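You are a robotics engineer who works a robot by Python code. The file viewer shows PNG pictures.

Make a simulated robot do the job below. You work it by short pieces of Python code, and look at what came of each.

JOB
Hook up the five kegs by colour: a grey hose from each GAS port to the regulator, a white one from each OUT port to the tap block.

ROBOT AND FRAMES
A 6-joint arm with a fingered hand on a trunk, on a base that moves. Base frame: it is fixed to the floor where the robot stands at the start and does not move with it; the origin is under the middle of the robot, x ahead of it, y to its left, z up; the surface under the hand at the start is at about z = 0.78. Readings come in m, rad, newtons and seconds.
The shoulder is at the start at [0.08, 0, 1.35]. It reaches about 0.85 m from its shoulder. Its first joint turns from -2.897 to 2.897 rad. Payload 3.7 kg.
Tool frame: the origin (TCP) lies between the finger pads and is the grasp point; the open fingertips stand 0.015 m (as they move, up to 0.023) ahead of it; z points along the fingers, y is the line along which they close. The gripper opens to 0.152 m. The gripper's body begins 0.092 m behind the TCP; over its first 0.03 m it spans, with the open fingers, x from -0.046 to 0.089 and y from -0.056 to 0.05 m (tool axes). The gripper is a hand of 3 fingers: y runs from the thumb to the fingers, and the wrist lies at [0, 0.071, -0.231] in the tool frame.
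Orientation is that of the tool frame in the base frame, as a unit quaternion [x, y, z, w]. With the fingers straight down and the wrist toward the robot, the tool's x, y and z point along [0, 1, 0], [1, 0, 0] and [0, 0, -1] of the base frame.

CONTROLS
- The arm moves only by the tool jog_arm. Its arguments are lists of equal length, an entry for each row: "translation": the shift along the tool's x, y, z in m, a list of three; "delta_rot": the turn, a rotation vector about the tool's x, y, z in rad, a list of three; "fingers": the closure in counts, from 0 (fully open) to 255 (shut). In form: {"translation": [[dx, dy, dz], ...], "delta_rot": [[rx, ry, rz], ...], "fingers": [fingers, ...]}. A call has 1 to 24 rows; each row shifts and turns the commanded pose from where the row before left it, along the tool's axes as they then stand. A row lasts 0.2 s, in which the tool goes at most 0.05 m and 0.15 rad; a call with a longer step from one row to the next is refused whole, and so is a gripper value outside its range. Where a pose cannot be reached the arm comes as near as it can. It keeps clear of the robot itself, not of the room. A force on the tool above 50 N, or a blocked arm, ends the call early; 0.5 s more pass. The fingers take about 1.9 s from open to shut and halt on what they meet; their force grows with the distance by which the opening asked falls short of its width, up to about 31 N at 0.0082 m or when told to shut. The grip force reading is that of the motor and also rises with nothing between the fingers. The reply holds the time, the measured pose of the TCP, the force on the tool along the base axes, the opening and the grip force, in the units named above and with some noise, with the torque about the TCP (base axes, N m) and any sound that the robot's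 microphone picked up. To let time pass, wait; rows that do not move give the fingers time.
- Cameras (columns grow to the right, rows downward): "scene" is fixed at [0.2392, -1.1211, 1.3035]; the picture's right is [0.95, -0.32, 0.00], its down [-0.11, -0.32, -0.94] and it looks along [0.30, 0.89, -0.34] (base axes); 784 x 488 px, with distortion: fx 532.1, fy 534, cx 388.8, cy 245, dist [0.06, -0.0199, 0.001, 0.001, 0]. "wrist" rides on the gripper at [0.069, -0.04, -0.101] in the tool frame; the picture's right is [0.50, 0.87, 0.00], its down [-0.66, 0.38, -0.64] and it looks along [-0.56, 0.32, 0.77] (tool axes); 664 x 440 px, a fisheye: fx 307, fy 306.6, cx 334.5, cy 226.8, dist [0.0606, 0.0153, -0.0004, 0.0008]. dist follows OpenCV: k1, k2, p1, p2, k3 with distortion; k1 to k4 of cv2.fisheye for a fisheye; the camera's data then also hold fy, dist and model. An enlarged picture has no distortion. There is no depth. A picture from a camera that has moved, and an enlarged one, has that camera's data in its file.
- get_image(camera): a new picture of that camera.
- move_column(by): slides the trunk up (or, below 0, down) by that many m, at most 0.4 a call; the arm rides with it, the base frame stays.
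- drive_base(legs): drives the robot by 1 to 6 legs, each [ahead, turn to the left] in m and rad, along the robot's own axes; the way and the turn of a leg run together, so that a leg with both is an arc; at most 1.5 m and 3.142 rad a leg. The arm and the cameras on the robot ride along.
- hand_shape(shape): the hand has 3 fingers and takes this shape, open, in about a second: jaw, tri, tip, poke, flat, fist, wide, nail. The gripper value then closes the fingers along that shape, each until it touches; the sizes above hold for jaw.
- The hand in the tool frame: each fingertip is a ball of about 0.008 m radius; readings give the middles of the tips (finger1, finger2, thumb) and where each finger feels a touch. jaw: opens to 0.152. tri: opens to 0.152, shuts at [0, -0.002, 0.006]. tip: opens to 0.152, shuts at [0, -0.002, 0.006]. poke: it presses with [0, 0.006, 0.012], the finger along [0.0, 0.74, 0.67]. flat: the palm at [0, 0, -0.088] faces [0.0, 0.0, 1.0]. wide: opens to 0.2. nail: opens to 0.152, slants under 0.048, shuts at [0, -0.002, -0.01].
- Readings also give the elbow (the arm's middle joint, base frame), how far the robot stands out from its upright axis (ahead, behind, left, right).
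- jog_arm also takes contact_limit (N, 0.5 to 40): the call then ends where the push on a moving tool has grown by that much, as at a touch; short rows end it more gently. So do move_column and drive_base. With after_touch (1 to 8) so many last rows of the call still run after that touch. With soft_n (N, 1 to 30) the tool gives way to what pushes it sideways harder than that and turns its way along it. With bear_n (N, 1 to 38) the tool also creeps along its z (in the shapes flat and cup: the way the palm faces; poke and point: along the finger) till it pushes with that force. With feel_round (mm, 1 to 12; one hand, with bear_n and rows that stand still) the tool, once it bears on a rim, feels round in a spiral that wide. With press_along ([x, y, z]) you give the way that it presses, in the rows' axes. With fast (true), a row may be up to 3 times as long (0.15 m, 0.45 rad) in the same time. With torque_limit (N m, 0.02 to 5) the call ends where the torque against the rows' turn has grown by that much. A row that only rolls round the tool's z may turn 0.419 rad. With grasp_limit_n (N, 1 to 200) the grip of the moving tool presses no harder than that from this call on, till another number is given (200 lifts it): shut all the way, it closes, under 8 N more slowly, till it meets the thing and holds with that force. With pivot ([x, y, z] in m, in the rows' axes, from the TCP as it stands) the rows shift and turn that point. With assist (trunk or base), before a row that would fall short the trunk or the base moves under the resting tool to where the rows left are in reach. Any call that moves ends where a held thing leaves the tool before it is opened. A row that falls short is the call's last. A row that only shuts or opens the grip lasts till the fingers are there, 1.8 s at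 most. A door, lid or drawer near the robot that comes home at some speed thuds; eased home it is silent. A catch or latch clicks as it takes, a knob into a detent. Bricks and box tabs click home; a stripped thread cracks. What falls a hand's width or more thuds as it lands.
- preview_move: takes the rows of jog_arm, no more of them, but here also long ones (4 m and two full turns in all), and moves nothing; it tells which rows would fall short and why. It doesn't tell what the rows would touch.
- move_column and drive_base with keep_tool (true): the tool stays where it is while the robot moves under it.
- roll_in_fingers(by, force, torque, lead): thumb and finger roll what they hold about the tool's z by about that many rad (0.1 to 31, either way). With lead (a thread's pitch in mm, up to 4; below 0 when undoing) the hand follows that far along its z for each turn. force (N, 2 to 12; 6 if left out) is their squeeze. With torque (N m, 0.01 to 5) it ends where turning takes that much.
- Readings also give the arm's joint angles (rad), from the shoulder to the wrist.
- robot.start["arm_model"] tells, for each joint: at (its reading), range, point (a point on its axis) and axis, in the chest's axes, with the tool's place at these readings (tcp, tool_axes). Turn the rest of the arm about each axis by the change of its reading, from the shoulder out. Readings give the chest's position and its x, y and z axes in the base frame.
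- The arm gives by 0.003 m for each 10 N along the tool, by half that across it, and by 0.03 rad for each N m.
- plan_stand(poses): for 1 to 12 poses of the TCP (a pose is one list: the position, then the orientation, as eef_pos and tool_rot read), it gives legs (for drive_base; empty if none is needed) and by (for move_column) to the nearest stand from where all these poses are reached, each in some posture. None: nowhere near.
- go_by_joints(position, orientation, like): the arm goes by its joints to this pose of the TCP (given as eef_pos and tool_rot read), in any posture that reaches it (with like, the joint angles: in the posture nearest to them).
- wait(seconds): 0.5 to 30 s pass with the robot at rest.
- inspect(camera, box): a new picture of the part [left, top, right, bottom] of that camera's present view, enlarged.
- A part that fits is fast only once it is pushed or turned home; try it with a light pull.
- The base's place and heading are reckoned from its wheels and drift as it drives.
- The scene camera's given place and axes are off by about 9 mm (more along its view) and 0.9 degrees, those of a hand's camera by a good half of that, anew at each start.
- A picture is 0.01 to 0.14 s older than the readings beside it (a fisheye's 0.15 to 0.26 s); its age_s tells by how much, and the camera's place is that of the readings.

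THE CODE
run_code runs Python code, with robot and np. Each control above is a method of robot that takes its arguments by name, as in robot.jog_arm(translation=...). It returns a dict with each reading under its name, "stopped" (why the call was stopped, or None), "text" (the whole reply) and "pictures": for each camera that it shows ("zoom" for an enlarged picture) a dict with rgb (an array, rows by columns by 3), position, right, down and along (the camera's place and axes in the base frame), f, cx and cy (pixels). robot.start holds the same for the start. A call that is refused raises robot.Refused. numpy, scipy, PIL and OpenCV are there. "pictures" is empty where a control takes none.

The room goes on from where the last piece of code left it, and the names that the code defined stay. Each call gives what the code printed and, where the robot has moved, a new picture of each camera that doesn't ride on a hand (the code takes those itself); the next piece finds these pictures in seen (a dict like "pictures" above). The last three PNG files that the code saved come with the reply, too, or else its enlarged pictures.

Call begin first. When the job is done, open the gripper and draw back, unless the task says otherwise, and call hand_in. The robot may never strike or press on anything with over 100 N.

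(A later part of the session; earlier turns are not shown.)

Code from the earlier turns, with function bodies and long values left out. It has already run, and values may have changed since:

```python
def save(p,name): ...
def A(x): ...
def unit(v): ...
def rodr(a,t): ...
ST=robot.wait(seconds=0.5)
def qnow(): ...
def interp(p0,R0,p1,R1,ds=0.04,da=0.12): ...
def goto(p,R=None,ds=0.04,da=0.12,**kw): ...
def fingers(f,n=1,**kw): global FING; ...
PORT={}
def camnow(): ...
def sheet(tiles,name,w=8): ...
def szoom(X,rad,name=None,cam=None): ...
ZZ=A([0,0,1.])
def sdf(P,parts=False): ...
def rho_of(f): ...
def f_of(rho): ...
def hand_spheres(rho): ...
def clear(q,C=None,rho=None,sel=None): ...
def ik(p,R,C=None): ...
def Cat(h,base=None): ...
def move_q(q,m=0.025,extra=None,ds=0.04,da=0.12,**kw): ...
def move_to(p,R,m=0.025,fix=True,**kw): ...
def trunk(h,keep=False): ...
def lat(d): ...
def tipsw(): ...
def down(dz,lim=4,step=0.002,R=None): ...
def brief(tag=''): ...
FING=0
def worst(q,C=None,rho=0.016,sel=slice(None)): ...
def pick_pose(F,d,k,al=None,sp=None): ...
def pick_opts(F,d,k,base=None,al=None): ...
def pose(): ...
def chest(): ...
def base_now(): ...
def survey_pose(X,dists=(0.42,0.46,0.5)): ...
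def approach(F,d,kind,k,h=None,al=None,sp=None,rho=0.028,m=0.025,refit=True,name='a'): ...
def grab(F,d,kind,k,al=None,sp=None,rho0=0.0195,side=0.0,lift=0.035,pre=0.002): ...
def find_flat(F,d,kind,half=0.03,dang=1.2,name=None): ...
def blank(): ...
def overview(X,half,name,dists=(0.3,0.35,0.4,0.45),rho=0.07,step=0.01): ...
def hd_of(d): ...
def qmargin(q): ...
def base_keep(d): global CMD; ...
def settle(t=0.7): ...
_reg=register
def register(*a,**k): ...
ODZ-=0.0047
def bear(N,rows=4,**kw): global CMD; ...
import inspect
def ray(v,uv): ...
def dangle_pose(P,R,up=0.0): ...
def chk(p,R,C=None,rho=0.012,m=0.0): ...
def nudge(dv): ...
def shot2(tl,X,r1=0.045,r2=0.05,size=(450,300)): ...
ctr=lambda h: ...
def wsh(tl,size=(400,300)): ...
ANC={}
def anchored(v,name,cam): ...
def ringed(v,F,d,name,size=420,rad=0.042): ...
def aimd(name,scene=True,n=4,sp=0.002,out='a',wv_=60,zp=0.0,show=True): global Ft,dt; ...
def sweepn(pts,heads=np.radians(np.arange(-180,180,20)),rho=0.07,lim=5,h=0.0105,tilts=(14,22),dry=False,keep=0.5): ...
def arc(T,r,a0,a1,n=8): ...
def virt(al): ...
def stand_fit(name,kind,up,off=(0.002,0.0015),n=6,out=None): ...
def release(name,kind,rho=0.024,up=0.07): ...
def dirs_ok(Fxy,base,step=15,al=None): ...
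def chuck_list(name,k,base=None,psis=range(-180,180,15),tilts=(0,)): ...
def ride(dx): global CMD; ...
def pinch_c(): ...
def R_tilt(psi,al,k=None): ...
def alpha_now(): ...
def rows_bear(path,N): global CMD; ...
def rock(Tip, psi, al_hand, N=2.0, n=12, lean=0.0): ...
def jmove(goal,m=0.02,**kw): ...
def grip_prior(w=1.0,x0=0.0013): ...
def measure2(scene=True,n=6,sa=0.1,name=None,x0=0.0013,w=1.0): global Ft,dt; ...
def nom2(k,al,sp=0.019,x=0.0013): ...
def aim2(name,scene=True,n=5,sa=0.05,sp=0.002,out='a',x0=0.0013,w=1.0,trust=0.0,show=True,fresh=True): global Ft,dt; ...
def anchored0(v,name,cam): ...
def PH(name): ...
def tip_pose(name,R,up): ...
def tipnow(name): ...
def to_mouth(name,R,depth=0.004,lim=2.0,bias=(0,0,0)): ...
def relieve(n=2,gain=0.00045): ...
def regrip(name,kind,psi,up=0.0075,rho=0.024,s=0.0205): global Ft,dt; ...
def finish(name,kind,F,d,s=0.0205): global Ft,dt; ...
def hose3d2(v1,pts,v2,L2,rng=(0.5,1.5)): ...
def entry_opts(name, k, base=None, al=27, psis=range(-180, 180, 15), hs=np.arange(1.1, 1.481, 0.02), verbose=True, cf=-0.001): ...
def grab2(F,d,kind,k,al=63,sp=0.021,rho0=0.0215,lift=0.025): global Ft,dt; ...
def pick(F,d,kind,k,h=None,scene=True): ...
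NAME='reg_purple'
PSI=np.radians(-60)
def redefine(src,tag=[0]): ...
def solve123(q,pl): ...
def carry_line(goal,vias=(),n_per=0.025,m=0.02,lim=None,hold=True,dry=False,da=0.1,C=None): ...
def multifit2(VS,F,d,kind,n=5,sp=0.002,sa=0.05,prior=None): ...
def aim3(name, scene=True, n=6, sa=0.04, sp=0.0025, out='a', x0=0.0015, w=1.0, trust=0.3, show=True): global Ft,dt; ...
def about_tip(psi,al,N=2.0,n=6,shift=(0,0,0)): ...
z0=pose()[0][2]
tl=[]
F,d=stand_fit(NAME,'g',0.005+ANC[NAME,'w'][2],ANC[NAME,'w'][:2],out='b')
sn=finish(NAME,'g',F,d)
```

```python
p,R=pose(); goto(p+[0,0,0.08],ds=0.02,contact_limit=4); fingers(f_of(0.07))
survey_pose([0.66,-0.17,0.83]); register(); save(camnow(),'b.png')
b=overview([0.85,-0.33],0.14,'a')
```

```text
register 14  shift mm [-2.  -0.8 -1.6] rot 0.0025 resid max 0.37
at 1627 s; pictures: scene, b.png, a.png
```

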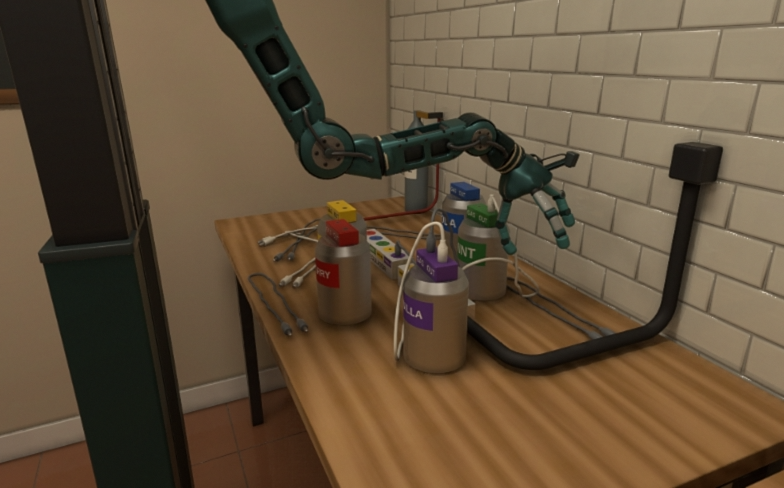

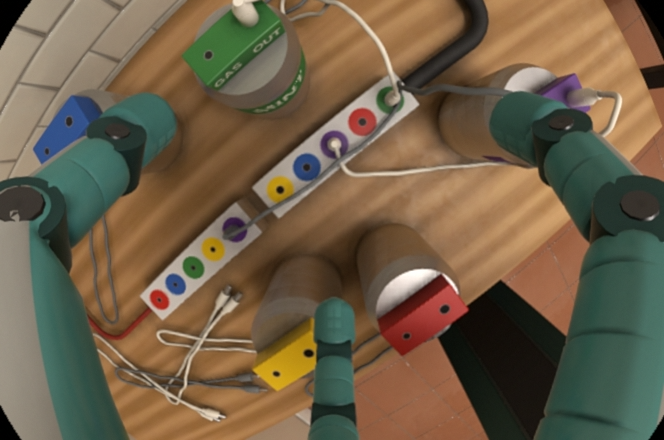

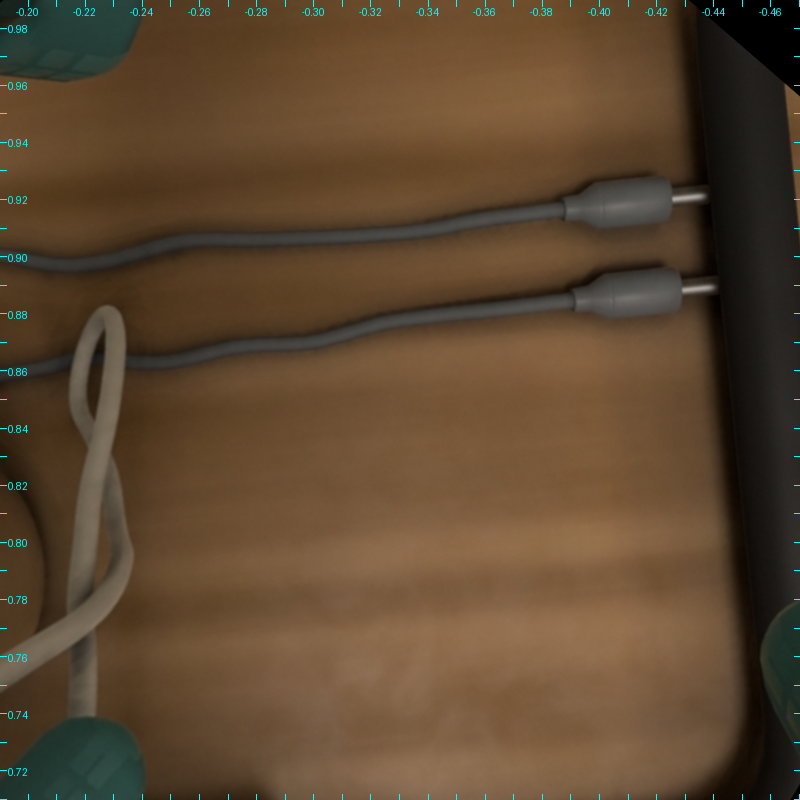

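```python
print(ODZ)
for xy in ((0.81,-0.40),(0.85,-0.41)): print(xy,dirs_ok(xy,None,al=63))
for k in (0,2): entry_opts('gas_green',k,al=31)
chuck_list('gas_green',0); blank()
```

```text
-0.000426250776979649
(0.81, -0.4) {0: [-105, -90, -75], 1: [], 2: [-60, -45]}
(0.85, -0.41) {0: [-105, -75], 1: [], 2: [-45]}
   0 (0.6, -165, 1.48, 0.002, 0.002, [-0.4, 0.27, 1.46, -0.83, -1.05, -1.61], (1.36, 1.48))
   0 (0.593, -150, 1.48, 0.001, 0.007, [-0.31, 0.23, 1.53, -0.56, -0.83, -1.96], (1.36, 1.48))
   0 (0.569, -135, 1.48, -0.0, 0.007, [-0.21, 0.23, 1.53, -0.14, -0.71, -2.45], (1.34, 1.48))
   0 (0.31, -120, 1.38, -0.0, 0.005, [-0.11, 0.33, 1.77, 0.25, -1.07, -2.85], (1.34, 1.42))
   0 (0.512, -60, 1.4, -0.0, 0.001, [0.03, 0.75, 0.94, 1.05, -1.52, 2.27], (1.18, 1.44))
   0 (0.383, -45, 1.34, -0.0, 0.005, [0.01, 0.94, 0.78, 1.07, -1.74, 2.18], (1.26, 1.36))
   2 (0.413, -60, 1.46, -0.0, 0.001, [-0.17, 0.82, 0.77, -0.15, -1.54, -1.93], (1.4, 1.48))
   2 (0.435, -45, 1.42, -0.0, 0.005, [-0.18, 0.87, 0.83, -0.13, -1.61, -2.19], (1.38, 1.46))
   2 (0.468, -30, 1.4, -0.0, 0.007, [-0.2, 0.91, 0.81, -0.1, -1.6, -2.44], (1.34, 1.44))
   2 (0.491, -15, 1.38, 0.001, 0.008, [-0.21, 0.95, 0.81, -0.07, -1.62, -2.68], (1.32, 1.42))
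   2 (0.485, 60, 1.4, 0.0, 0.007, [-0.31, 0.91, 0.83, 0.11, -1.62, 2.41], (1.36, 1.44))
   2 (0.496, 75, 1.44, 0.002, 0.008, [-0.33, 0.86, 0.77, 0.13, -1.54, 2.15], (1.38, 1.46))
   2 (0.521, 90, 1.46, 0.003, 0.009, [-0.34, 0.81, 0.79, 0.15, -1.55, 1.9], (1.4, 1.48))
   2 (0.504, 105, 1.48, 0.002, 0.009, [-0.34, 0.76, 0.82, 0.16, -1.57, 1.64], (1.44, 1.48))
   2 (0.418, 120, 1.48, 0.001, 0.008, [-0.34, 0.71, 0.93, 0.15, -1.66, 1.39], (1.46, 1.48))
   chuck (0.58, -165, 0, 1.48, 0.39, 0.048, 0.011) [-0.38, 0.61, 1.1, -0.64, -1.42, -1.98]
   chuck (0.58, -150, 0, 1.48, 0.5, 0.047, 0.011) [-0.36, 0.56, 1.2, -0.53, -1.3, -2.25]
   chuck (0.58, -135, 0, 1.48, 0.34, 0.047, 0.011) [-0.33, 0.51, 1.28, -0.39, -1.2, -2.53]
   chuck (0.35, -120, 0, 1.48, 0.07, 0.047, 0.009) [-0.29, 0.49, 1.32, -0.2, -1.14, -2.84]
   chuck (0.58, -45, 0, 1.48, 0.37, 0.048, 0.011) [-0.13, 0.62, 1.08, 0.65, -1.44, 1.95]
   chuck (0.55, -30, 0, 1.48, 0.25, 0.049, 0.011) [-0.12, 0.7, 0.94, 0.69, -1.55, 1.7]
   chuck (0.38, -15, 0, 1.46, 0.09, 0.049, 0.011) [-0.12, 0.78, 0.85, 0.7, -1.72, 1.49]
at 1627 s; pictures: a.png
```

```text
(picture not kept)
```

```python
def register(*a,**k):
    global ODZ
    settle(0.8); k.setdefault('wz',0.6); z=ODZ; r=_reg(*a,**k); ODZ=z+0.25*(ODZ-z); return r
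ODZ=-0.0008
sweepn([(0.901,-0.392),(0.885,-0.398),(0.85,-0.399),(0.818,-0.397)],heads=np.radians(np.arange(-100,61,20)),lim=4)
p,R=pose(); goto(p+[-0.01,0,0.08]); b=overview([0.84,-0.38],0.10,'a')
```

```text
Traceback (most recent call last):
  File "code249", line 5, in <module>
    sweepn([(0.901,-0.392),(0.885,-0.398),(0.85,-0.399),(0.818,-0.397)],heads=np.radians(np.arange(-100,61,20)),lim=4)
    ~~~~~~^^^^^^^^^^^^^^^^^^^^^^^^^^^^^^^^^^^^^^^^^^^^^^^^^^^^^^^^^^^^^^^^^^^^^^^^^^^^^^^^^^^^^^^^^^^^^^^^^^^^^^^^^^^^
  File "code164", line 13, in sweepn
    out.sort(key=lambda o:-o[0]); assert out,'no sweep pose'; sc,hh,R,off,j,hd,tl_=out[0]; print('sweep',round(sc,2),hh,j,hd,tl_)
                                         ^^^
AssertionError: no sweep pose
at 1627 s; pictures: none, as the robot has not moved
```

```python
pts=[(0.901,-0.392),(0.885,-0.398),(0.85,-0.399),(0.818,-0.397)]
for rho in (0.05,0.07):
    try:
        o=sweepn(pts,heads=np.radians(np.arange(-180,180,20)),rho=rho,tilts=(14,22,32,42),dry=True); print(rho,[(round(x[0],2),x[1],x[4],x[5],x[6]) for x in o[:6]])
    except AssertionError as ex: print(rho,ex)
blank()
```

```text
0.05 no sweep pose
0.07 no sweep pose
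at 1627 s; pictures: a.png
```

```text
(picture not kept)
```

```python
redefine(inspect.getsource(sweepn).replace("dry=False,keep=0.5)","dry=False,keep=0.5,base=None)").replace("pose_opts(ps,rho=rho)","pose_opts(ps,base,rho=rho)"))
b=base_now()
for base in ((0.25,b[1],b[2]),(0.30,b[1],b[2])):
  for rho in (0.05,):
    try:
        o=sweepn(pts,heads=np.radians(np.arange(-180,180,20)),rho=rho,tilts=(16,26,38),dry=True,base=base,keep=0); print(base[0],rho,[(round(float(x[0]),2),x[1],x[4],x[5],x[6]) for x in o[:8]])
    except AssertionError as ex: print(base[0],rho,ex)
  print(dirs_ok((0.81,-0.40),base,al=63))
blank()
```

```text
sweep 0.05 1.32 1 100 38
0.25 0.05 [(0.05, 1.32, 1, 100, 38)]
{0: [-165, -150, -105, -90, -75, -60, -45, -15], 1: [60, 75], 2: [-60, -45]}
sweep 0.32 1.34 0 140 38
0.3 0.05 [(0.32, 1.34, 0, 140, 38), (0.26, 1.38, 1, 100, 38), (0.23, 1.4, 0, 160, 38), (0.21, 1.36, 0, 140, 38), (0.16, 1.36, 1, 100, 38), (0.04, 1.34, 1, 100, 38)]
{0: [-180, -165, -150, -105, -90, -75, -60, -45, -30, -15, 0, 15, 165], 1: [45, 60], 2: [-60, -45]}
at 1627 s; pictures: a.png
```

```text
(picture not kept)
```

```python
b=base_now(); h=chest()[0][2]; q=ik(*pose(),Cat(h,(0.30,b[1],b[2]))); print(q,qmargin(q))
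if qmargin(q)>0.03: base_keep(0.10)
else:
    survey_pose([0.75,-0.25,0.83]); q=ik(*pose(),Cat(h,(0.30,b[1],b[2]))); print(q,qmargin(q)); assert qmargin(q)>0.03; base_keep(0.10)
settle(0.8); register()
sweepn(pts,heads=np.radians([140,160]),rho=0.05,tilts=(38,),lim=4,keep=0,h=0.0115)
p,R=pose(); goto(p+[-0.0,0,0.06]); b=overview([0.84,-0.38],0.10,'a')
```

```text
[ 0.075   0.0329  1.8149  0.1193 -0.8606  2.537 ] 0.23429447931371986
base None {} [ 0.2978 -0.2518 -0.0067]
register 1 ['tap_red'] shift mm [2.  0.4 0. ] rot -0.0 resid max 0.0
sweep 0.32 1.34 0 140 38
in F [-0.1, -0.2, 0.2] open 0.0842 grip 0.1 rho [49.6 50.2 51. ] tz [5.8 6.1 6.4] h [12.2 58.1 57.8] touch []
swept F [0.1, -0.6, 0.4] open 0.0841 grip 0.0 rho [49.6 50.2 51. ] tz [5.8 6.1 6.4] h [11.4 57.3 57. ] touch []
at 1658 s; pictures: scene, a.png
```

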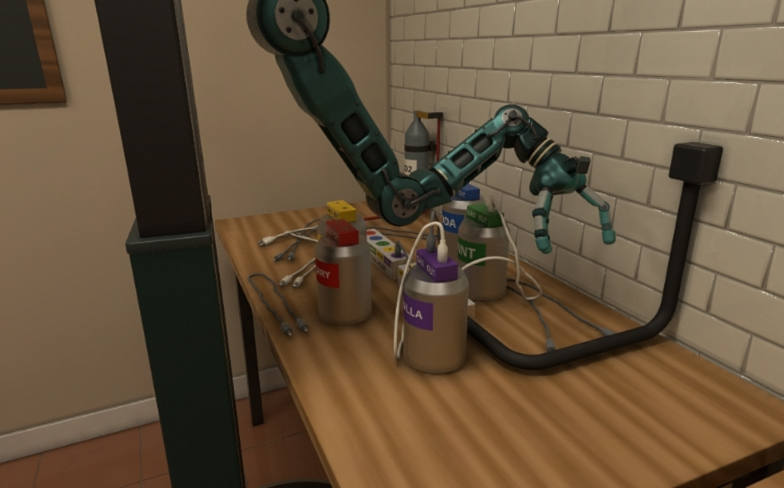

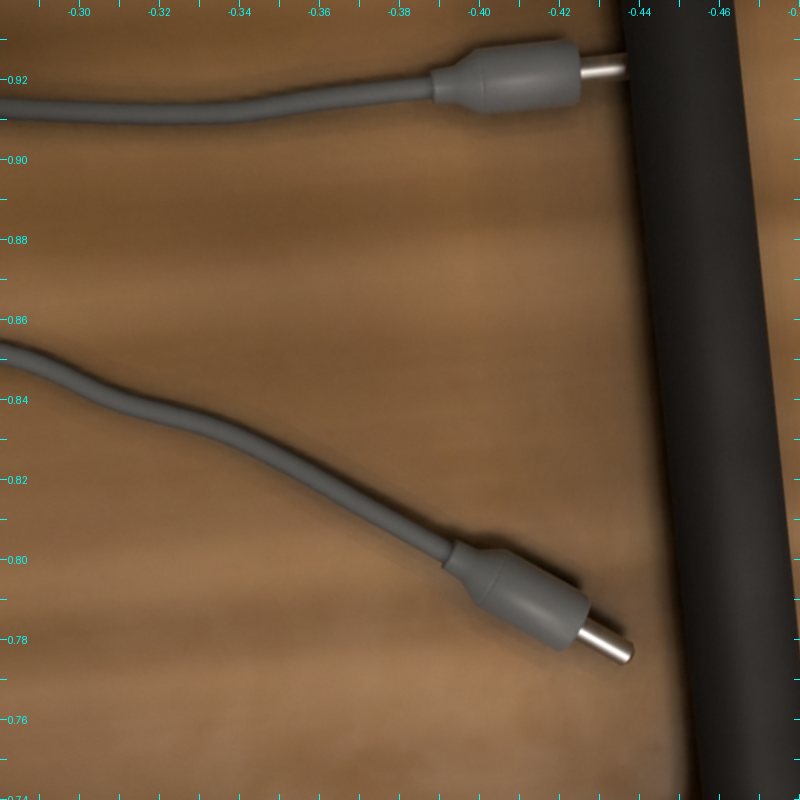

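```python
F,d=find_flat(A([0.784,-0.424,0.788]),unit(A([-0.47,-0.88,0])),'g',0.012,0.3); print(np.degrees(hd_of(d)))
def fing_clear(F,d,k,al=63,sp=0.021,rho=0.0215):
    g=pick_pose(F,d,k,al,sp); H=hand_spheres(rho); D=sdf(g[0]-[0,0,0.002]+H[:,:3]@g[1].T,True)-H[:,3:4]; D=D[:,1:]; i,j=np.unravel_index(D.argmin(),D.shape); return round(float(D[i,j]),4),int(i),int(j)+1
b=base_now()
for bx in (0.30,0.25,0.2):
  for a in (-105,-110,-114,-118,-135,-140,-145,-150):
    dd=A([np.cos(np.radians(a)),np.sin(np.radians(a)),0]); Fc=F-0.015*d+0.015*dd
    o=pick_opts(Fc,dd,0,(bx,b[1],b[2]),63); print(bx,a,max(o,default=None),fing_clear(Fc,dd,0),None if not o else ik(*pick_pose(Fc,dd,0,63),Cat(max(o)[1],(bx,b[1],b[2]))).round(2))
blank()
```

```text
found 0.69 [ 0.784  -0.4239  0.788 ] [-0.4804 -0.8771  0.    ] [(208, 223, 224)]
-118.7088797465016
0.3 -105 (0.509, 1.46, 0.21, 0.05) (-0.0039, 2, 24) [ 0.19  0.38  0.73 -0.19 -0.53  2.67]
0.3 -110 (0.391, 1.44, 0.15, 0.04) (-0.0032, 2, 24) [ 0.18  0.35  0.86 -0.25 -0.65  2.79]
0.3 -114 (0.299, 1.44, 0.03, 0.045) (-0.0024, 2, 24) [ 0.17  0.38  0.82 -0.32 -0.66  2.91]
0.3 -118 (0.14, 1.38, 0.05, 0.015) (-0.0014, 2, 24) [ 0.17  0.31  1.17 -0.29 -0.95  2.89]
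0.3 -135 None (0.0041, 2, 24) None
0.3 -140 None (0.0016, 18, 24) None
0.3 -145 (0.345, 1.4, 0.05, 0.049) (-0.0036, 18, 24) [ 0.15  0.52  0.74 -0.58 -0.95 -2.74]
0.3 -150 (0.425, 1.4, 0.13, 0.049) (-0.0085, 18, 24) [ 0.15  0.57  0.65 -0.61 -0.96 -2.63]
0.25 -105 (0.428, 1.4, 0.29, 0.022) (-0.0039, 2, 24) [ 0.17  0.46  0.85 -0.16 -0.73  2.65]
0.25 -110 (0.351, 1.42, 0.06, 0.048) (-0.0032, 2, 24) [ 0.16  0.56  0.58 -0.3  -0.59  2.86]
0.25 -114 (0.243, 1.4, 0.03, 0.035) (-0.0024, 2, 24) [ 0.15  0.52  0.73 -0.31 -0.72  2.91]
0.25 -118 None (-0.0014, 2, 24) None
0.25 -135 None (0.0041, 2, 24) None
0.25 -140 None (0.0016, 18, 24) None
0.25 -145 None (-0.0036, 18, 24) None
0.25 -150 (0.296, 1.34, 0.08, 0.036) (-0.0085, 18, 24) [ 0.14  0.72  0.6  -0.58 -1.06 -2.68]
0.2 -105 (0.277, 1.36, 0.16, 0.019) (-0.0039, 2, 24) [ 0.15  0.64  0.68 -0.18 -0.75  2.67]
0.2 -110 (0.242, 1.36, 0.07, 0.028) (-0.0032, 2, 24) [ 0.14  0.68  0.59 -0.26 -0.72  2.82]
0.2 -114 (0.174, 1.34, 0.06, 0.019) (-0.0024, 2, 24) [ 0.14  0.67  0.7  -0.29 -0.83  2.88]
0.2 -118 None (-0.0014, 2, 24) None
0.2 -135 None (0.0041, 2, 24) None
0.2 -140 None (0.0016, 18, 24) None
0.2 -145 None (-0.0036, 18, 24) None
0.2 -150 None (-0.0085, 18, 24) None
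at 1658 s; pictures: a.png
```

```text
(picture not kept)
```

```python
pts=[(0.862,-0.305),(0.81,-0.31),(0.765,-0.315)]
sweepn(pts,heads=np.radians(np.arange(-180,180,20)),rho=0.05,tilts=(20,32),lim=4,keep=0.2)
p,R=pose(); goto(p+[-0.0,0,0.06]); b=overview([0.79,-0.37],0.10,'a')
```

```text
sweep 0.31 1.44 0 -160 20
Traceback (most recent call last):
  File "code254", line 2, in <module>
    sweepn(pts,heads=np.radians(np.arange(-180,180,20)),rho=0.05,tilts=(20,32),lim=4,keep=0.2)
    ~~~~~~^^^^^^^^^^^^^^^^^^^^^^^^^^^^^^^^^^^^^^^^^^^^^^^^^^^^^^^^^^^^^^^^^^^^^^^^^^^^^^^^^^^^
  File "code57", line 17, in go_stand
    q=ik(p,R,Cat(h)); assert h<h0; move_q(q,m,extra=extra); trunk(h)
                             ^^^^
AssertionError
at 1660 s; pictures: scene
```

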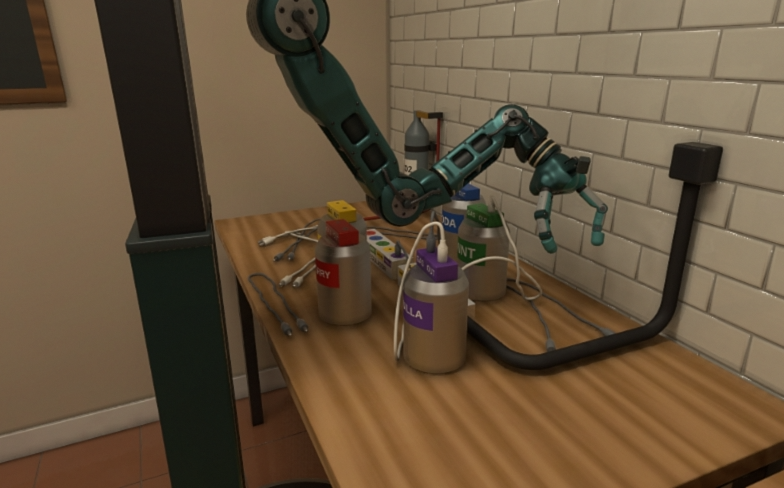

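```python
print([worst(qnow(),Cat(h),0.05) for h in (1.34,1.39,1.44)])
def go_stand(p,R,h,m=0.025,extra=None):
    h0=chest()[0][2]
    if abs(h-h0)<0.012: return move_to(p,R,m,extra=extra,fix=False)
    rho=max(0.016,rho_of(FING)); c=min(clear(qnow(),Cat(h0+(h-h0)*t),rho) for t in np.linspace(0.1,1,10)); c0=clear(qnow(),None,rho)
    if h>h0:
        assert c>min(0.018,c0-0.002),('raise',c); trunk(h); return move_to(p,R,m,extra=extra,fix=False)
    if c>0.09: trunk(h); return move_to(p,R,m,extra=extra,fix=False)
    q=ik(p,R,Cat(h)); move_q(q,m,extra=extra); trunk(h)
sweepn(pts,heads=np.radians(np.arange(-180,180,20)),rho=0.05,tilts=(20,32),lim=4,keep=0.2)
p,R=pose(); goto(p+[-0.0,0,0.06]); b=overview([0.79,-0.37],0.10,'a')
```

```text
[(34, 5, 0.0445), (18, 10, 0.0489), (18, 10, 0.0362)]
sweep 0.31 1.44 0 -160 20
in F [0.1, 0.1, 0.8] open 0.0841 grip 0.1 rho [50.5 51.  49.6] tz [5.9 5.7 6.3] h [11.5 37.2 36.8] touch []
swept F [2.5, 2.1, 1.2] open 0.0837 grip 0.1 rho [49.7 51.  49.6] tz [6.7 5.7 6.3] h [12.3 38.8 38.1] touch []
at 1678 s; pictures: scene, a.png
```

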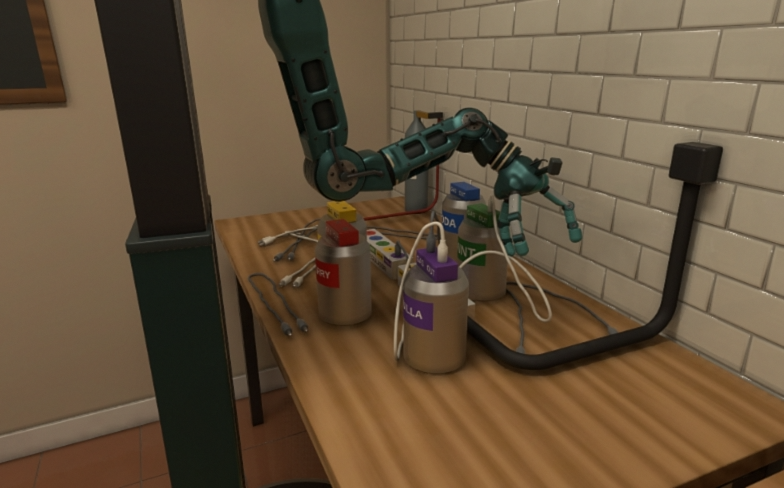

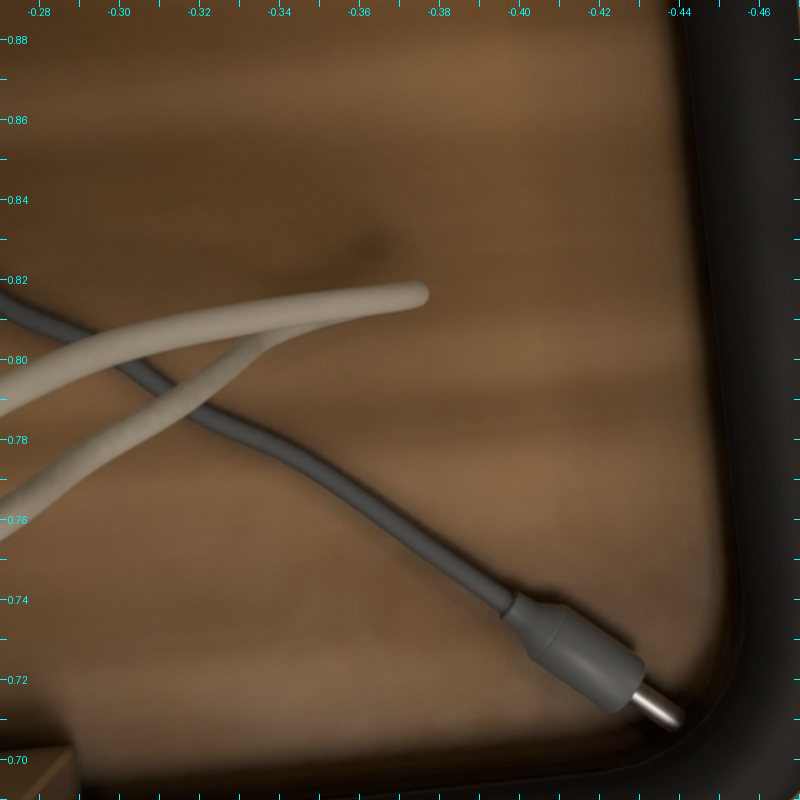

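```python
b=base_now()
for xy in ((0.92,-0.40),(0.89,-0.40),(0.87,-0.39)):
    for k in (0,2):
      for a in (-105,-90,-75,-60,-45):
        dd=A([np.cos(np.radians(a)),np.sin(np.radians(a)),0]); Fc=A([*xy,0.788]); o=pick_opts(Fc,dd,k,None,63)
        if o: print(xy,k,a,max(o),fing_clear(Fc,dd,k),ik(*pick_pose(Fc,dd,k,63),Cat(max(o)[1])).round(2))
save(camnow(),'b.png'); szoom(A([0.8,-0.3,0.88]),0.15,'c');
```

```text
(0.92, -0.4) 0 -60 (0.379, 1.36, 0.37, 0.013) (0.0061, 2, 24) [ 0.22  0.53  0.89  0.42 -0.96  1.56]
(0.92, -0.4) 0 -45 (0.4, 1.38, 0.23, 0.028) (0.0085, 2, 24) [ 0.28  0.56  0.75  0.57 -1.02  1.17]
(0.92, -0.4) 2 -45 (0.426, 1.36, 0.38, 0.021) (0.0085, 16, 24) [ 0.04  0.41  0.9  -1.26 -0.71 -1.63]
(0.89, -0.4) 0 -105 (0.332, 1.32, 0.25, 0.014) (0.0081, 2, 24) [ 0.09  0.57  0.97 -0.18 -0.97  2.69]
(0.89, -0.4) 0 -90 (0.454, 1.36, 0.4, 0.026) (0.007, 2, 24) [ 0.13  0.51  0.92  0.02 -0.83  2.33]
(0.89, -0.4) 0 -75 (0.459, 1.38, 0.4, 0.027) (0.0072, 2, 24) [ 0.18  0.47  0.92  0.25 -0.83  1.91]
(0.89, -0.4) 0 -60 (0.485, 1.4, 0.33, 0.031) (0.0085, 2, 24) [ 0.24  0.46  0.85  0.46 -0.87  1.48]
(0.89, -0.4) 0 -45 (0.45, 1.4, 0.33, 0.025) (0.0111, 2, 24) [ 0.3   0.46  0.85  0.57 -1.03  1.15]
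(0.89, -0.4) 2 -45 (0.439, 1.38, 0.44, 0.023) (0.0111, 16, 24) [ 0.04  0.32  0.96 -1.28 -0.7  -1.6 ]
(0.87, -0.39) 0 -105 (0.404, 1.36, 0.2, 0.034) (0.0188, 2, 24) [ 0.08  0.52  0.9  -0.21 -0.86  2.74]
(0.87, -0.39) 0 -90 (0.559, 1.4, 0.29, 0.045) (0.0177, 2, 24) [ 0.11  0.48  0.81  0.01 -0.7   2.35]
(0.87, -0.39) 0 -75 (0.572, 1.42, 0.27, 0.05) (0.0179, 2, 24) [ 0.16  0.44  0.79  0.28 -0.69  1.87]
(0.87, -0.39) 0 -60 (0.505, 1.42, 0.35, 0.034) (0.0194, 2, 24) [ 0.22  0.4   0.87  0.47 -0.83  1.47]
(0.87, -0.39) 0 -45 (0.459, 1.42, 0.35, 0.027) (0.022, 2, 24) [ 0.29  0.4   0.87  0.59 -1.    1.13]
(0.87, -0.39) 2 -45 (0.418, 1.4, 0.42, 0.02) (0.022, 16, 24) [ 0.02  0.28  0.94 -1.35 -0.71 -1.5 ]
at 1678 s; pictures: b.png, c.png
```

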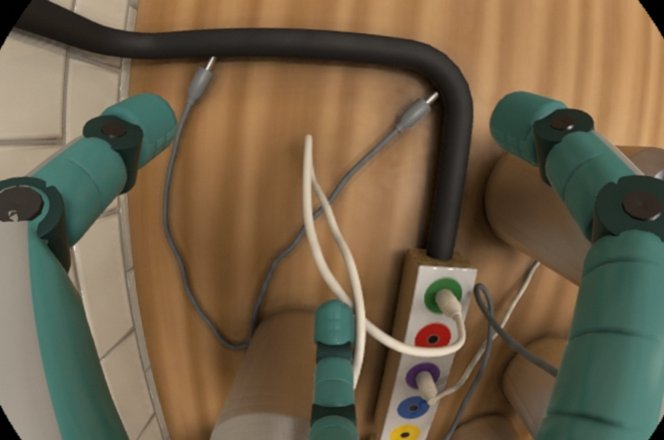

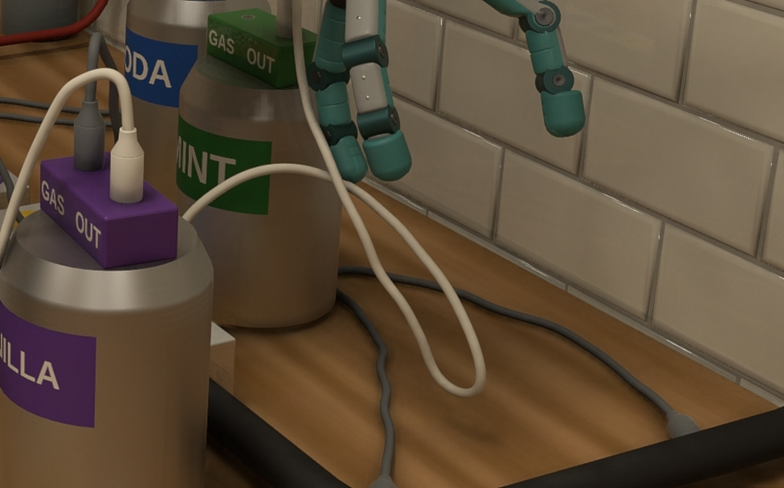

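```python
F,d=find_flat(A([0.925,-0.42,0.788]),unit(A([-0.35,-0.93,0])),'g',0.02,0.4,name='a'); print(np.degrees(hd_of(d))); T=F-0.0365*d
for nm,pts,hh in (('tail',[T[:2]+[0.019,-0.012],T[:2]+[-0.01,0.01],T[:2]+[-0.04,0.035]],0.0115),('top',[(F-0.012*d)[:2],(F-0.03*d)[:2],(F-0.045*d)[:2]],0.024)):
    try:
        o=sweepn(pts,heads=np.radians(np.arange(-180,180,20)),rho=0.05,tilts=(30,40,50),dry=True,keep=0,h=hh); print(nm,pts,[(round(float(x[0]),2),x[1],x[4],x[5],x[6]) for x in o[:8]])
    except AssertionError as ex: print(nm,ex)
```

```text
found 0.78 [ 0.9249 -0.4241  0.788 ] [-0.3291 -0.9443  0.    ] [(207, 241, 257)]
-109.21233970673629
tail no sweep pose
top no sweep pose
at 1678 s; pictures: a.png
```

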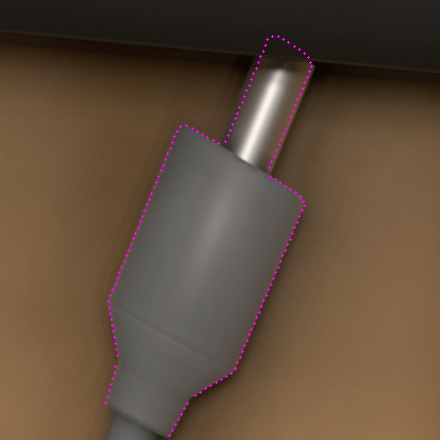

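```python
def pressdrag(pts,ztop,N=2.0,heads=np.radians(np.arange(-180,180,20)),rho=0.05,tilts=(20,32),keep=0.3):
    o=sweepn(pts,heads=heads,rho=rho,tilts=tilts,dry=True,keep=keep,h=ztop+0.008); sc,hh,R,off,j,hd,tl_=o[0]
    P=[A([p[0],p[1],0.78+ztop+0.008]) for p in pts]; fingers(f_of(rho)); go_stand(P[0]+[0,0,0.05]-off,R,hh); goto(P[0]-off+[0,0,0.012],R,ds=0.012,contact_limit=4); settle(0.5)
    tip=tipsw()[j]; nudge([*(P[0]-tip)[:2],0]); r=down(0.02,2.0,0.0015); settle(0.5); brief('on'); h=tipsw()[j][2]-0.78
    if abs(h-ztop-0.008)<0.004:
        p=pose()[0]; path=[]; cur=p
        for Q in P[1:]: nx=p+Q-P[0]; path+=interp(cur,R,nx,R,0.004); cur=nx
        rows_bear(path[:24],N); brief('dragged')
    else: print('not on it',h)
    goto(pose()[0]+[0,0,0.05],R,ds=0.012,contact_limit=4)
F,d=find_flat(A([0.717,-0.427,0.788]),unit(A([-0.53,-0.85,0])),'g',0.012,0.3); print(np.degrees(hd_of(d)))
pressdrag([(F-0.013*d)[:2],(F-0.035*d)[:2],(F-0.06*d)[:2]],0.016,heads=np.radians(np.arange(60,181,20)),tilts=(24,34))
p,R=pose(); goto(p+[-0.0,0,0.06],contact_limit=4); b=overview([0.77,-0.37],0.10,'a')
```

```text
found 0.65 [ 0.7183 -0.4271  0.788 ] [-0.5596 -0.8288  0.    ] [(197, 224, 228)]
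-124.02638070126105
sweep 0.54 1.48 2 80 24
STOP: stopped in row 13: the force on the tool changed by as much as was asked; the commanded po
on F [-0.06, -0.64, 2.1] open 0.0841 grip 0.1 rho [49.8 51.5 49.4] tz [5.9 6.4 5.7] h [54.5 54.8 24.9] touch [None, None, [-2, -54, 15]]
dragged F [-0.1, -0.2, 0.5] open 0.0846 grip 0.1 rho [49.8 51.5 50.6] tz [5.9 6.4 6.6] h [49.5 49.2 17.4] touch []
at 1709 s; pictures: scene, a.png
```

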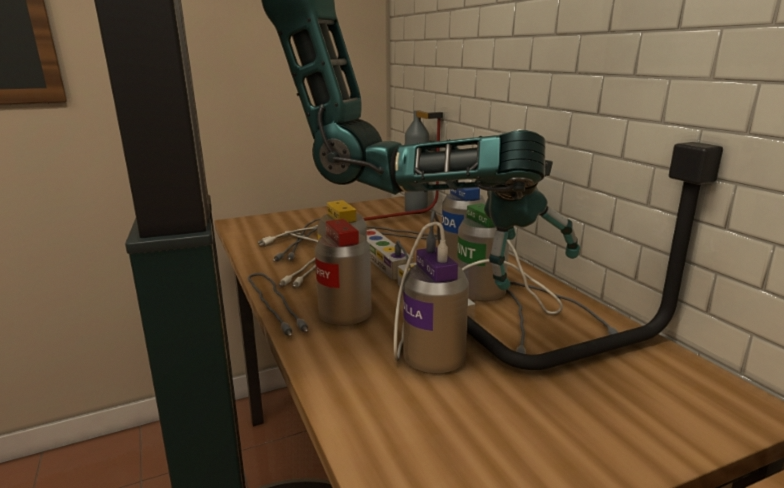

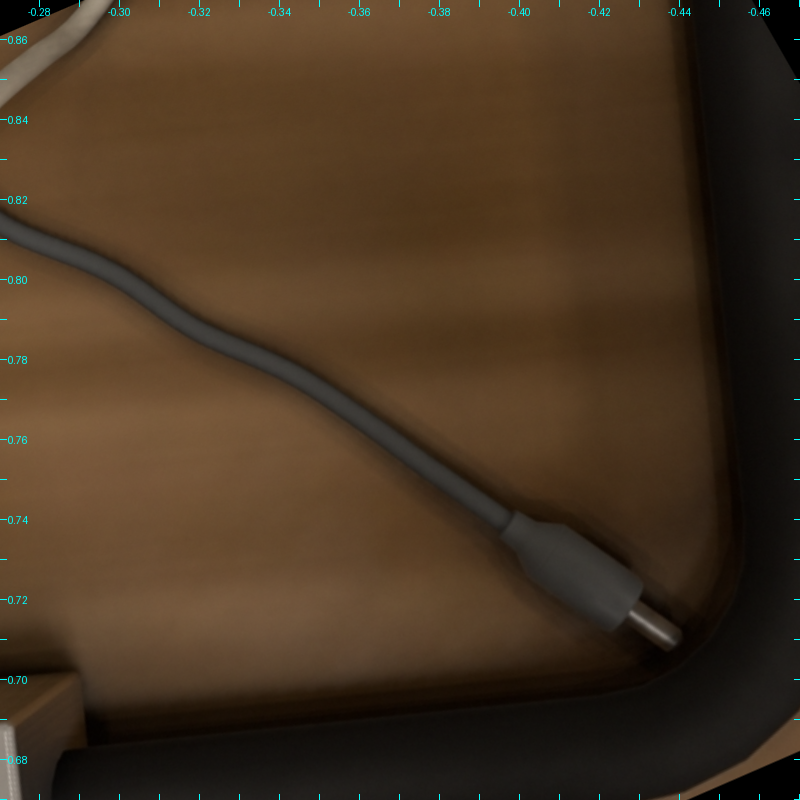

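```python
sweepn([(0.752,-0.345),(0.79,-0.37),(0.835,-0.385)],heads=np.radians(np.arange(40,181,20)),rho=0.05,tilts=(22,32),lim=3.5,keep=0.2)
p,R=pose(); goto(p+[-0.0,0,0.06],contact_limit=4); b=overview([0.79,-0.38],0.10,'a')
```

```text
Traceback (most recent call last):
  File "code259", line 1, in <module>
    sweepn([(0.752,-0.345),(0.79,-0.37),(0.835,-0.385)],heads=np.radians(np.arange(40,181,20)),rho=0.05,tilts=(22,32),lim=3.5,keep=0.2)
    ~~~~~~^^^^^^^^^^^^^^^^^^^^^^^^^^^^^^^^^^^^^^^^^^^^^^^^^^^^^^^^^^^^^^^^^^^^^^^^^^^^^^^^^^^^^^^^^^^^^^^^^^^^^^^^^^^^^^^^^^^^^^^^^^^^^
AssertionError: no sweep pose
at 1709 s; pictures: none, as the robot has not moved
```

```python
sweepn([(0.752,-0.345),(0.79,-0.37),(0.83,-0.383)],heads=np.radians(np.arange(-180,180,15)),rho=0.05,tilts=(16,24,34),lim=3.5,keep=0.2)
p,R=pose(); goto(p+[-0.0,0,0.06],contact_limit=4); b=overview([0.79,-0.38],0.10,'a')
```

```text
sweep 0.33 1.46 0 -165 16
in F [-0.2, 0.3, 0.9] open 0.0839 grip 0.0 rho [49.5 49.7 51.4] tz [6.2 5.6 5.6] h [10.9 31.4 31.9] touch []
swept F [-0.1, 0.2, -0.5] open 0.084 grip 0.1 rho [50.9 49.7 51.4] tz [5.7 5.6 5.6] h [11.5 31.9 32.4] touch []
at 1735 s; pictures: scene, a.png
```

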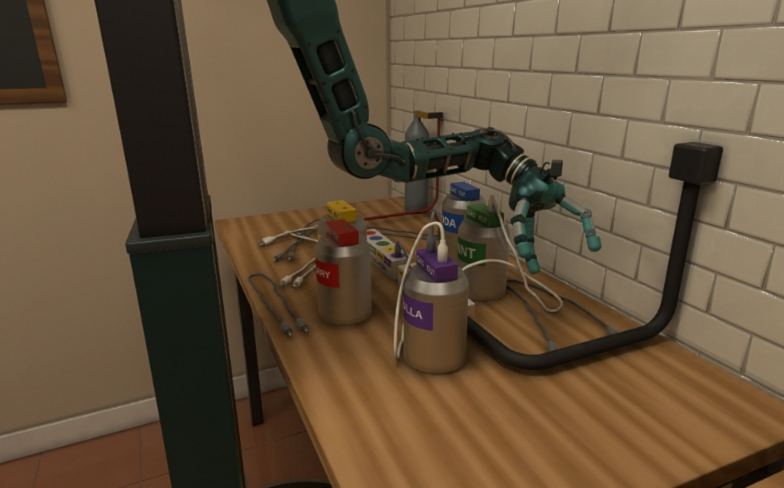

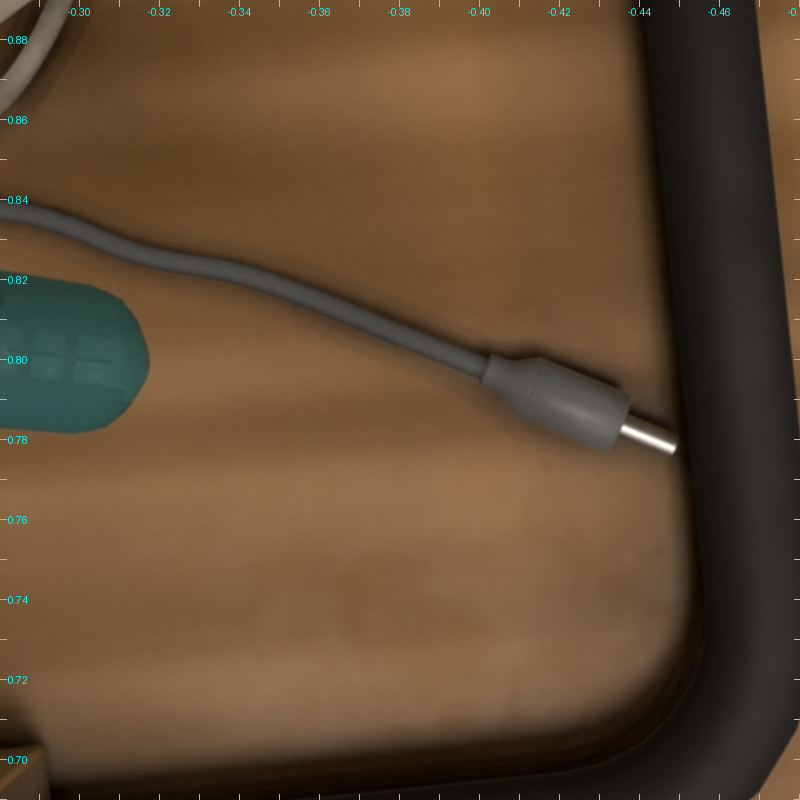

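```python
redefine(inspect.getsource(sweepn).replace("                for b in pose_opts(ps,base","                if min((sdf(p+H[~sel,:3]@R.T,True)[:,1:].min(1)-H[~sel,3]).min() for p,_ in ps[:2])<0.0005: continue\n                for b in pose_opts(ps,base"))
F,d=find_flat(A([0.784,-0.435,0.788]),unit(A([-0.36,-0.93,0])),'g',0.012,0.3); print(np.degrees(hd_of(d))); rt=-lat(d); print(rt)
c0=F+0.009*d+0.022*rt; c0[1]=max(c0[1],-0.437); c1=F+0.0095*d+0.0115*rt; c2=c1-0.02*d-0.002*rt; c3=c1-0.042*d-0.003*rt; print(c0,c1,c3)
sweepn([c0,c1,c2,c3],heads=np.radians(np.arange(-180,180,15)),rho=0.05,tilts=(16,24,34),lim=3.5,keep=0.2,h=0.010)
p,R=pose(); goto(p+[-0.0,0,0.06],contact_limit=4); b=overview([0.79,-0.38],0.10,'a')
```

```text
found 0.77 [ 0.7843 -0.4346  0.788 ] [-0.3677 -0.9299  0.    ] [(164, 193, 196)]
-111.5731528659937
[-0.9299  0.3677 -0.    ]
[ 0.7605 -0.4349  0.788 ] [ 0.7701 -0.4392  0.788 ] [ 0.7883 -0.4012  0.788 ]
sweep 0.53 1.44 2 75 34
in F [-1.1, 0.2, 0.9] open 0.0841 grip 0.0 rho [50.8 50.  50.7] tz [5.8 6.7 6. ] h [52.4 51.3  9.6] touch []
swept F [-0.2, 0.1, -0.5] open 0.0841 grip 0.0 rho [50.8 50.  50.7] tz [5.8 6.7 6. ] h [52.5 51.4  9.7] touch []
at 1761 s; pictures: scene, a.png
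```

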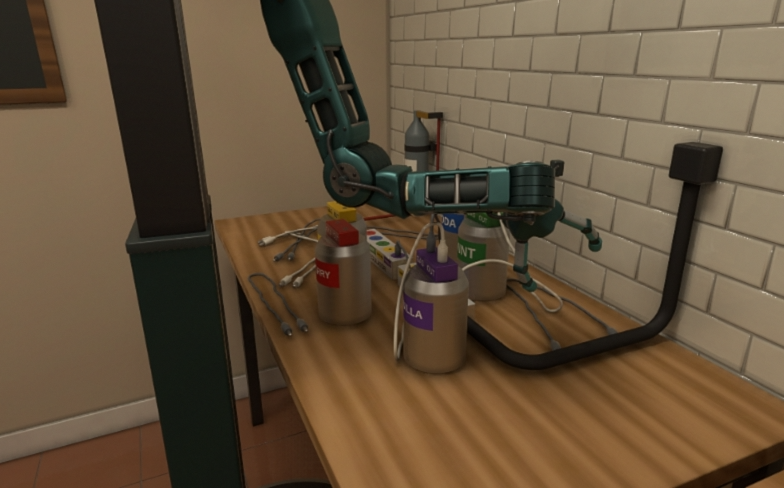

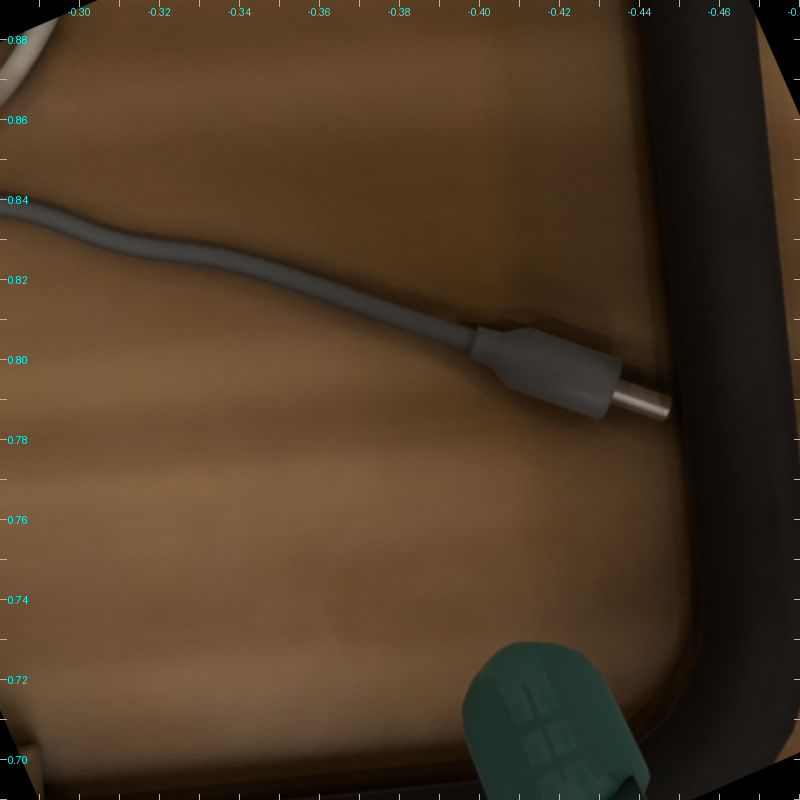

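```python
F,d=find_flat(A([0.793,-0.432,0.788]),unit(A([-0.32,-0.95,0])),'g',0.012,0.3); print(np.degrees(hd_of(d)))
c1=F+0.0095*d; c2=c1-0.02*d; c3=c1-0.042*d
sweepn([c1,c2,c3],heads=np.radians(np.arange(140,181,10)),rho=0.05,tilts=(20,26,34),lim=3.5,keep=0.2,h=0.0185)
p,R=pose(); goto(p+[-0.0,0,0.06],contact_limit=4); b=overview([0.79,-0.38],0.10,'a')
```

```text
found 0.87 [ 0.7929 -0.4328  0.788 ] [-0.3152 -0.949   0.    ] [(161, 194, 194)]
-108.37260204209541
Traceback (most recent call last):
  File "code262", line 3, in <module>
    sweepn([c1,c2,c3],heads=np.radians(np.arange(140,181,10)),rho=0.05,tilts=(20,26,34),lim=3.5,keep=0.2,h=0.0185)
    ~~~~~~^^^^^^^^^^^^^^^^^^^^^^^^^^^^^^^^^^^^^^^^^^^^^^^^^^^^^^^^^^^^^^^^^^^^^^^^^^^^^^^^^^^^^^^^^^^^^^^^^^^^^^^^
AssertionError: no sweep pose
at 1761 s; pictures: 2621_zoom.png, 2623_zoom.png
```

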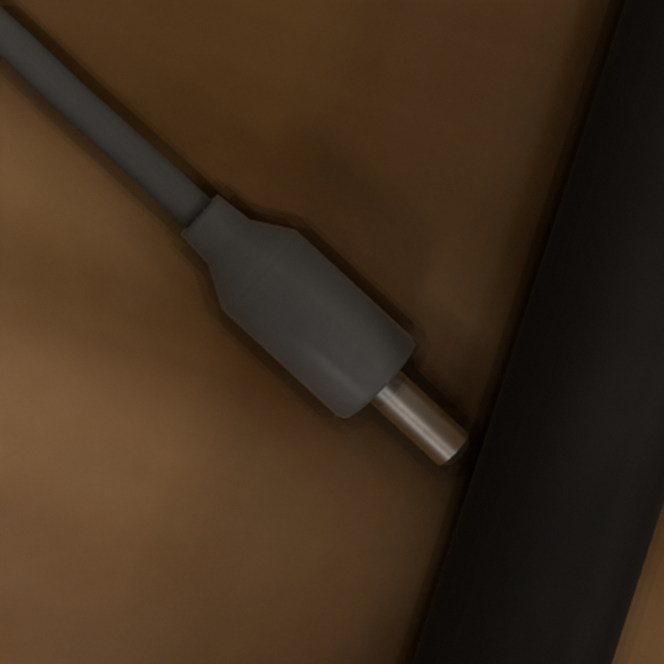

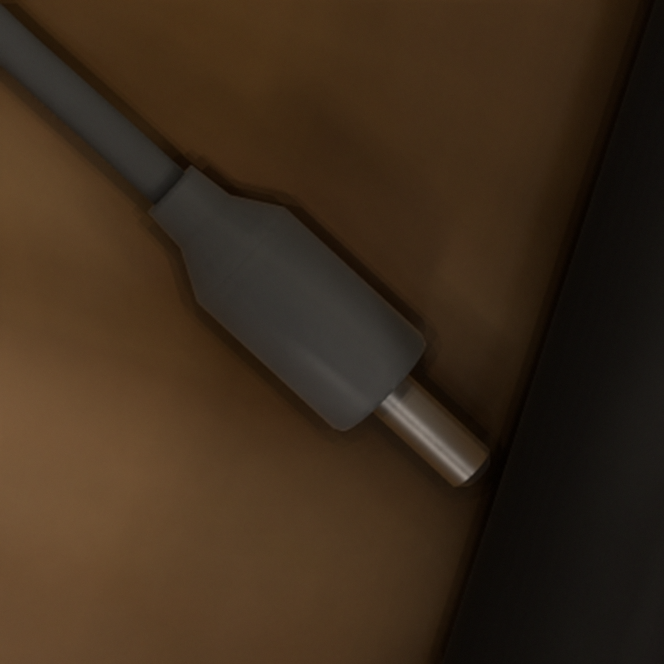

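```python
for al,sp,r0 in ((52,0.0235,0.0195),(50,0.0225,0.0195),(55,0.0235,0.0195),(48,0.022,0.0195)):
    g=pick_pose(F,d,0,al,sp); print(al,fing_clear(F,d,0,al,sp,r0),max(pick_opts(F,d,0,None,al),default=None))
for hs_ in (np.arange(-60,21,10),np.arange(100,141,10),np.arange(-180,-139,10)):
    try:
        o=sweepn([c1,c2,c3],heads=np.radians(hs_),rho=0.05,tilts=(12,20,26,34),keep=0.2,h=0.0185,dry=True); print([(round(float(x[0]),2),x[1],x[4],x[5],x[6]) for x in o[:6]])
    except AssertionError as ex: print(hs_,ex)
blank()
```

```text
52 (0.0009, 1, 24) (0.291, 1.34, 0.21, 0.013)
50 (0.0014, 1, 24) (0.285, 1.34, 0.19, 0.016)
55 (-0.0009, 1, 24) (0.313, 1.42, 0.07, 0.04)
48 (0.0022, 1, 24) (0.277, 1.34, 0.17, 0.018)
[-60 -50 -40 -30 -20 -10   0  10  20] no sweep pose
[100 110 120 130 140] no sweep pose
[-180 -170 -160 -150 -140] no sweep pose
at 1761 s; pictures: a.png
```

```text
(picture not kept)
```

```python
print([(al,pick_opts(F,d,0,None,al)) for al in (53,54)])
F,d=approach(F,d,'g',0,al=54,sp=0.024,name=None)
ok=grab(F,d,'g',0,al=54,sp=0.024,lift=0.012); print(ok)
if ok:
    p,R=pose(); R2=rodr(ZZ,np.radians(8))@R; r=goto(p-0.04*d+[0.005,0,0],R2,ds=0.005,contact_limit=3); brief(); down(0.02,2.5,0.002)
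fingers(f_of(0.028),2,grasp_limit_n=5); goto(pose()[0]+[0,0,0.05],contact_limit=4); settle(0.6)
F2,d2=find_flat(F-0.02*d,d,'g',0.035,0.5,name='a'); print(np.degrees(hd_of(d2)),fing_clear(F2,d2,0),max(pick_opts(F2,d2,0,None,63),default=None))
```

```text
[(53, [(0.28, 1.36, 0.19, 0.015), (0.279, 1.38, 0.15, 0.022), (0.29, 1.4, 0.09, 0.033)]), (54, [(0.286, 1.36, 0.2, 0.014), (0.288, 1.38, 0.16, 0.021), (0.297, 1.4, 0.11, 0.031), (0.301, 1.42, 0.05, 0.042)])]
trunk 1.42 [(0.301, 1.42, 0.05, 0.042)]
plug [ 0.7924 -0.4328  0.788 ] [-0.315  -0.9491  0.    ] [(119, 123, 196)] moved [-0.0005  0.0001  0.    ]
STOP: stopped in row 14: the force on the tool changed by as much as was asked; the commanded po
down F [0.1, -0.1, -0.1] open 0.0231 grip 0.0 rho [20.1 18.6 19.4] tz [-9.6 -9.6 -9.7] h [27.8 10.9 10.8] touch [None, [-41, 18, -8], None]
   off along -1.4 lat 0.1 z -0.3
shut F [-0.28, 0.48, 4.48] open 0.0162 grip 5.1 rho [13.5 16.4 16. ] tz [-12.  -11.1 -10.2] h [25.4 11.8 11.1] touch [[6, 4, -4], [-12, 1, -5], [-3, -11, -8]]
lift F [-0.07, 0.57, -0.74] open 0.016 grip 2.9 rho [13.5 16.3 16. ] tz [-12.  -10.4 -10.2] h [35.5 21.2 21.2] touch [None, [-12, 1, -6], [-4, -11, -7]]
True
 F [-0.1, -0.4, -0.3] open 0.0159 grip 2.4 rho [13.5 16.3 16. ] tz [-12.  -10.4 -10.2] h [35.7 21.4 21.3] touch [None, [-12, 2, -7], [-4, -11, -7]]
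STOP: stopped in row 8: the force on the tool changed by as much as was asked; the commanded pos
found 0.4 [ 0.8109 -0.4097  0.788 ] [ 0.1037 -0.9946  0.    ] [(36, 65, 200)]
-84.04741854681063 (0.0051, 2, 24) (0.526, 1.46, 0.28, 0.041)
at 1788 s; pictures: scene, a.png
```

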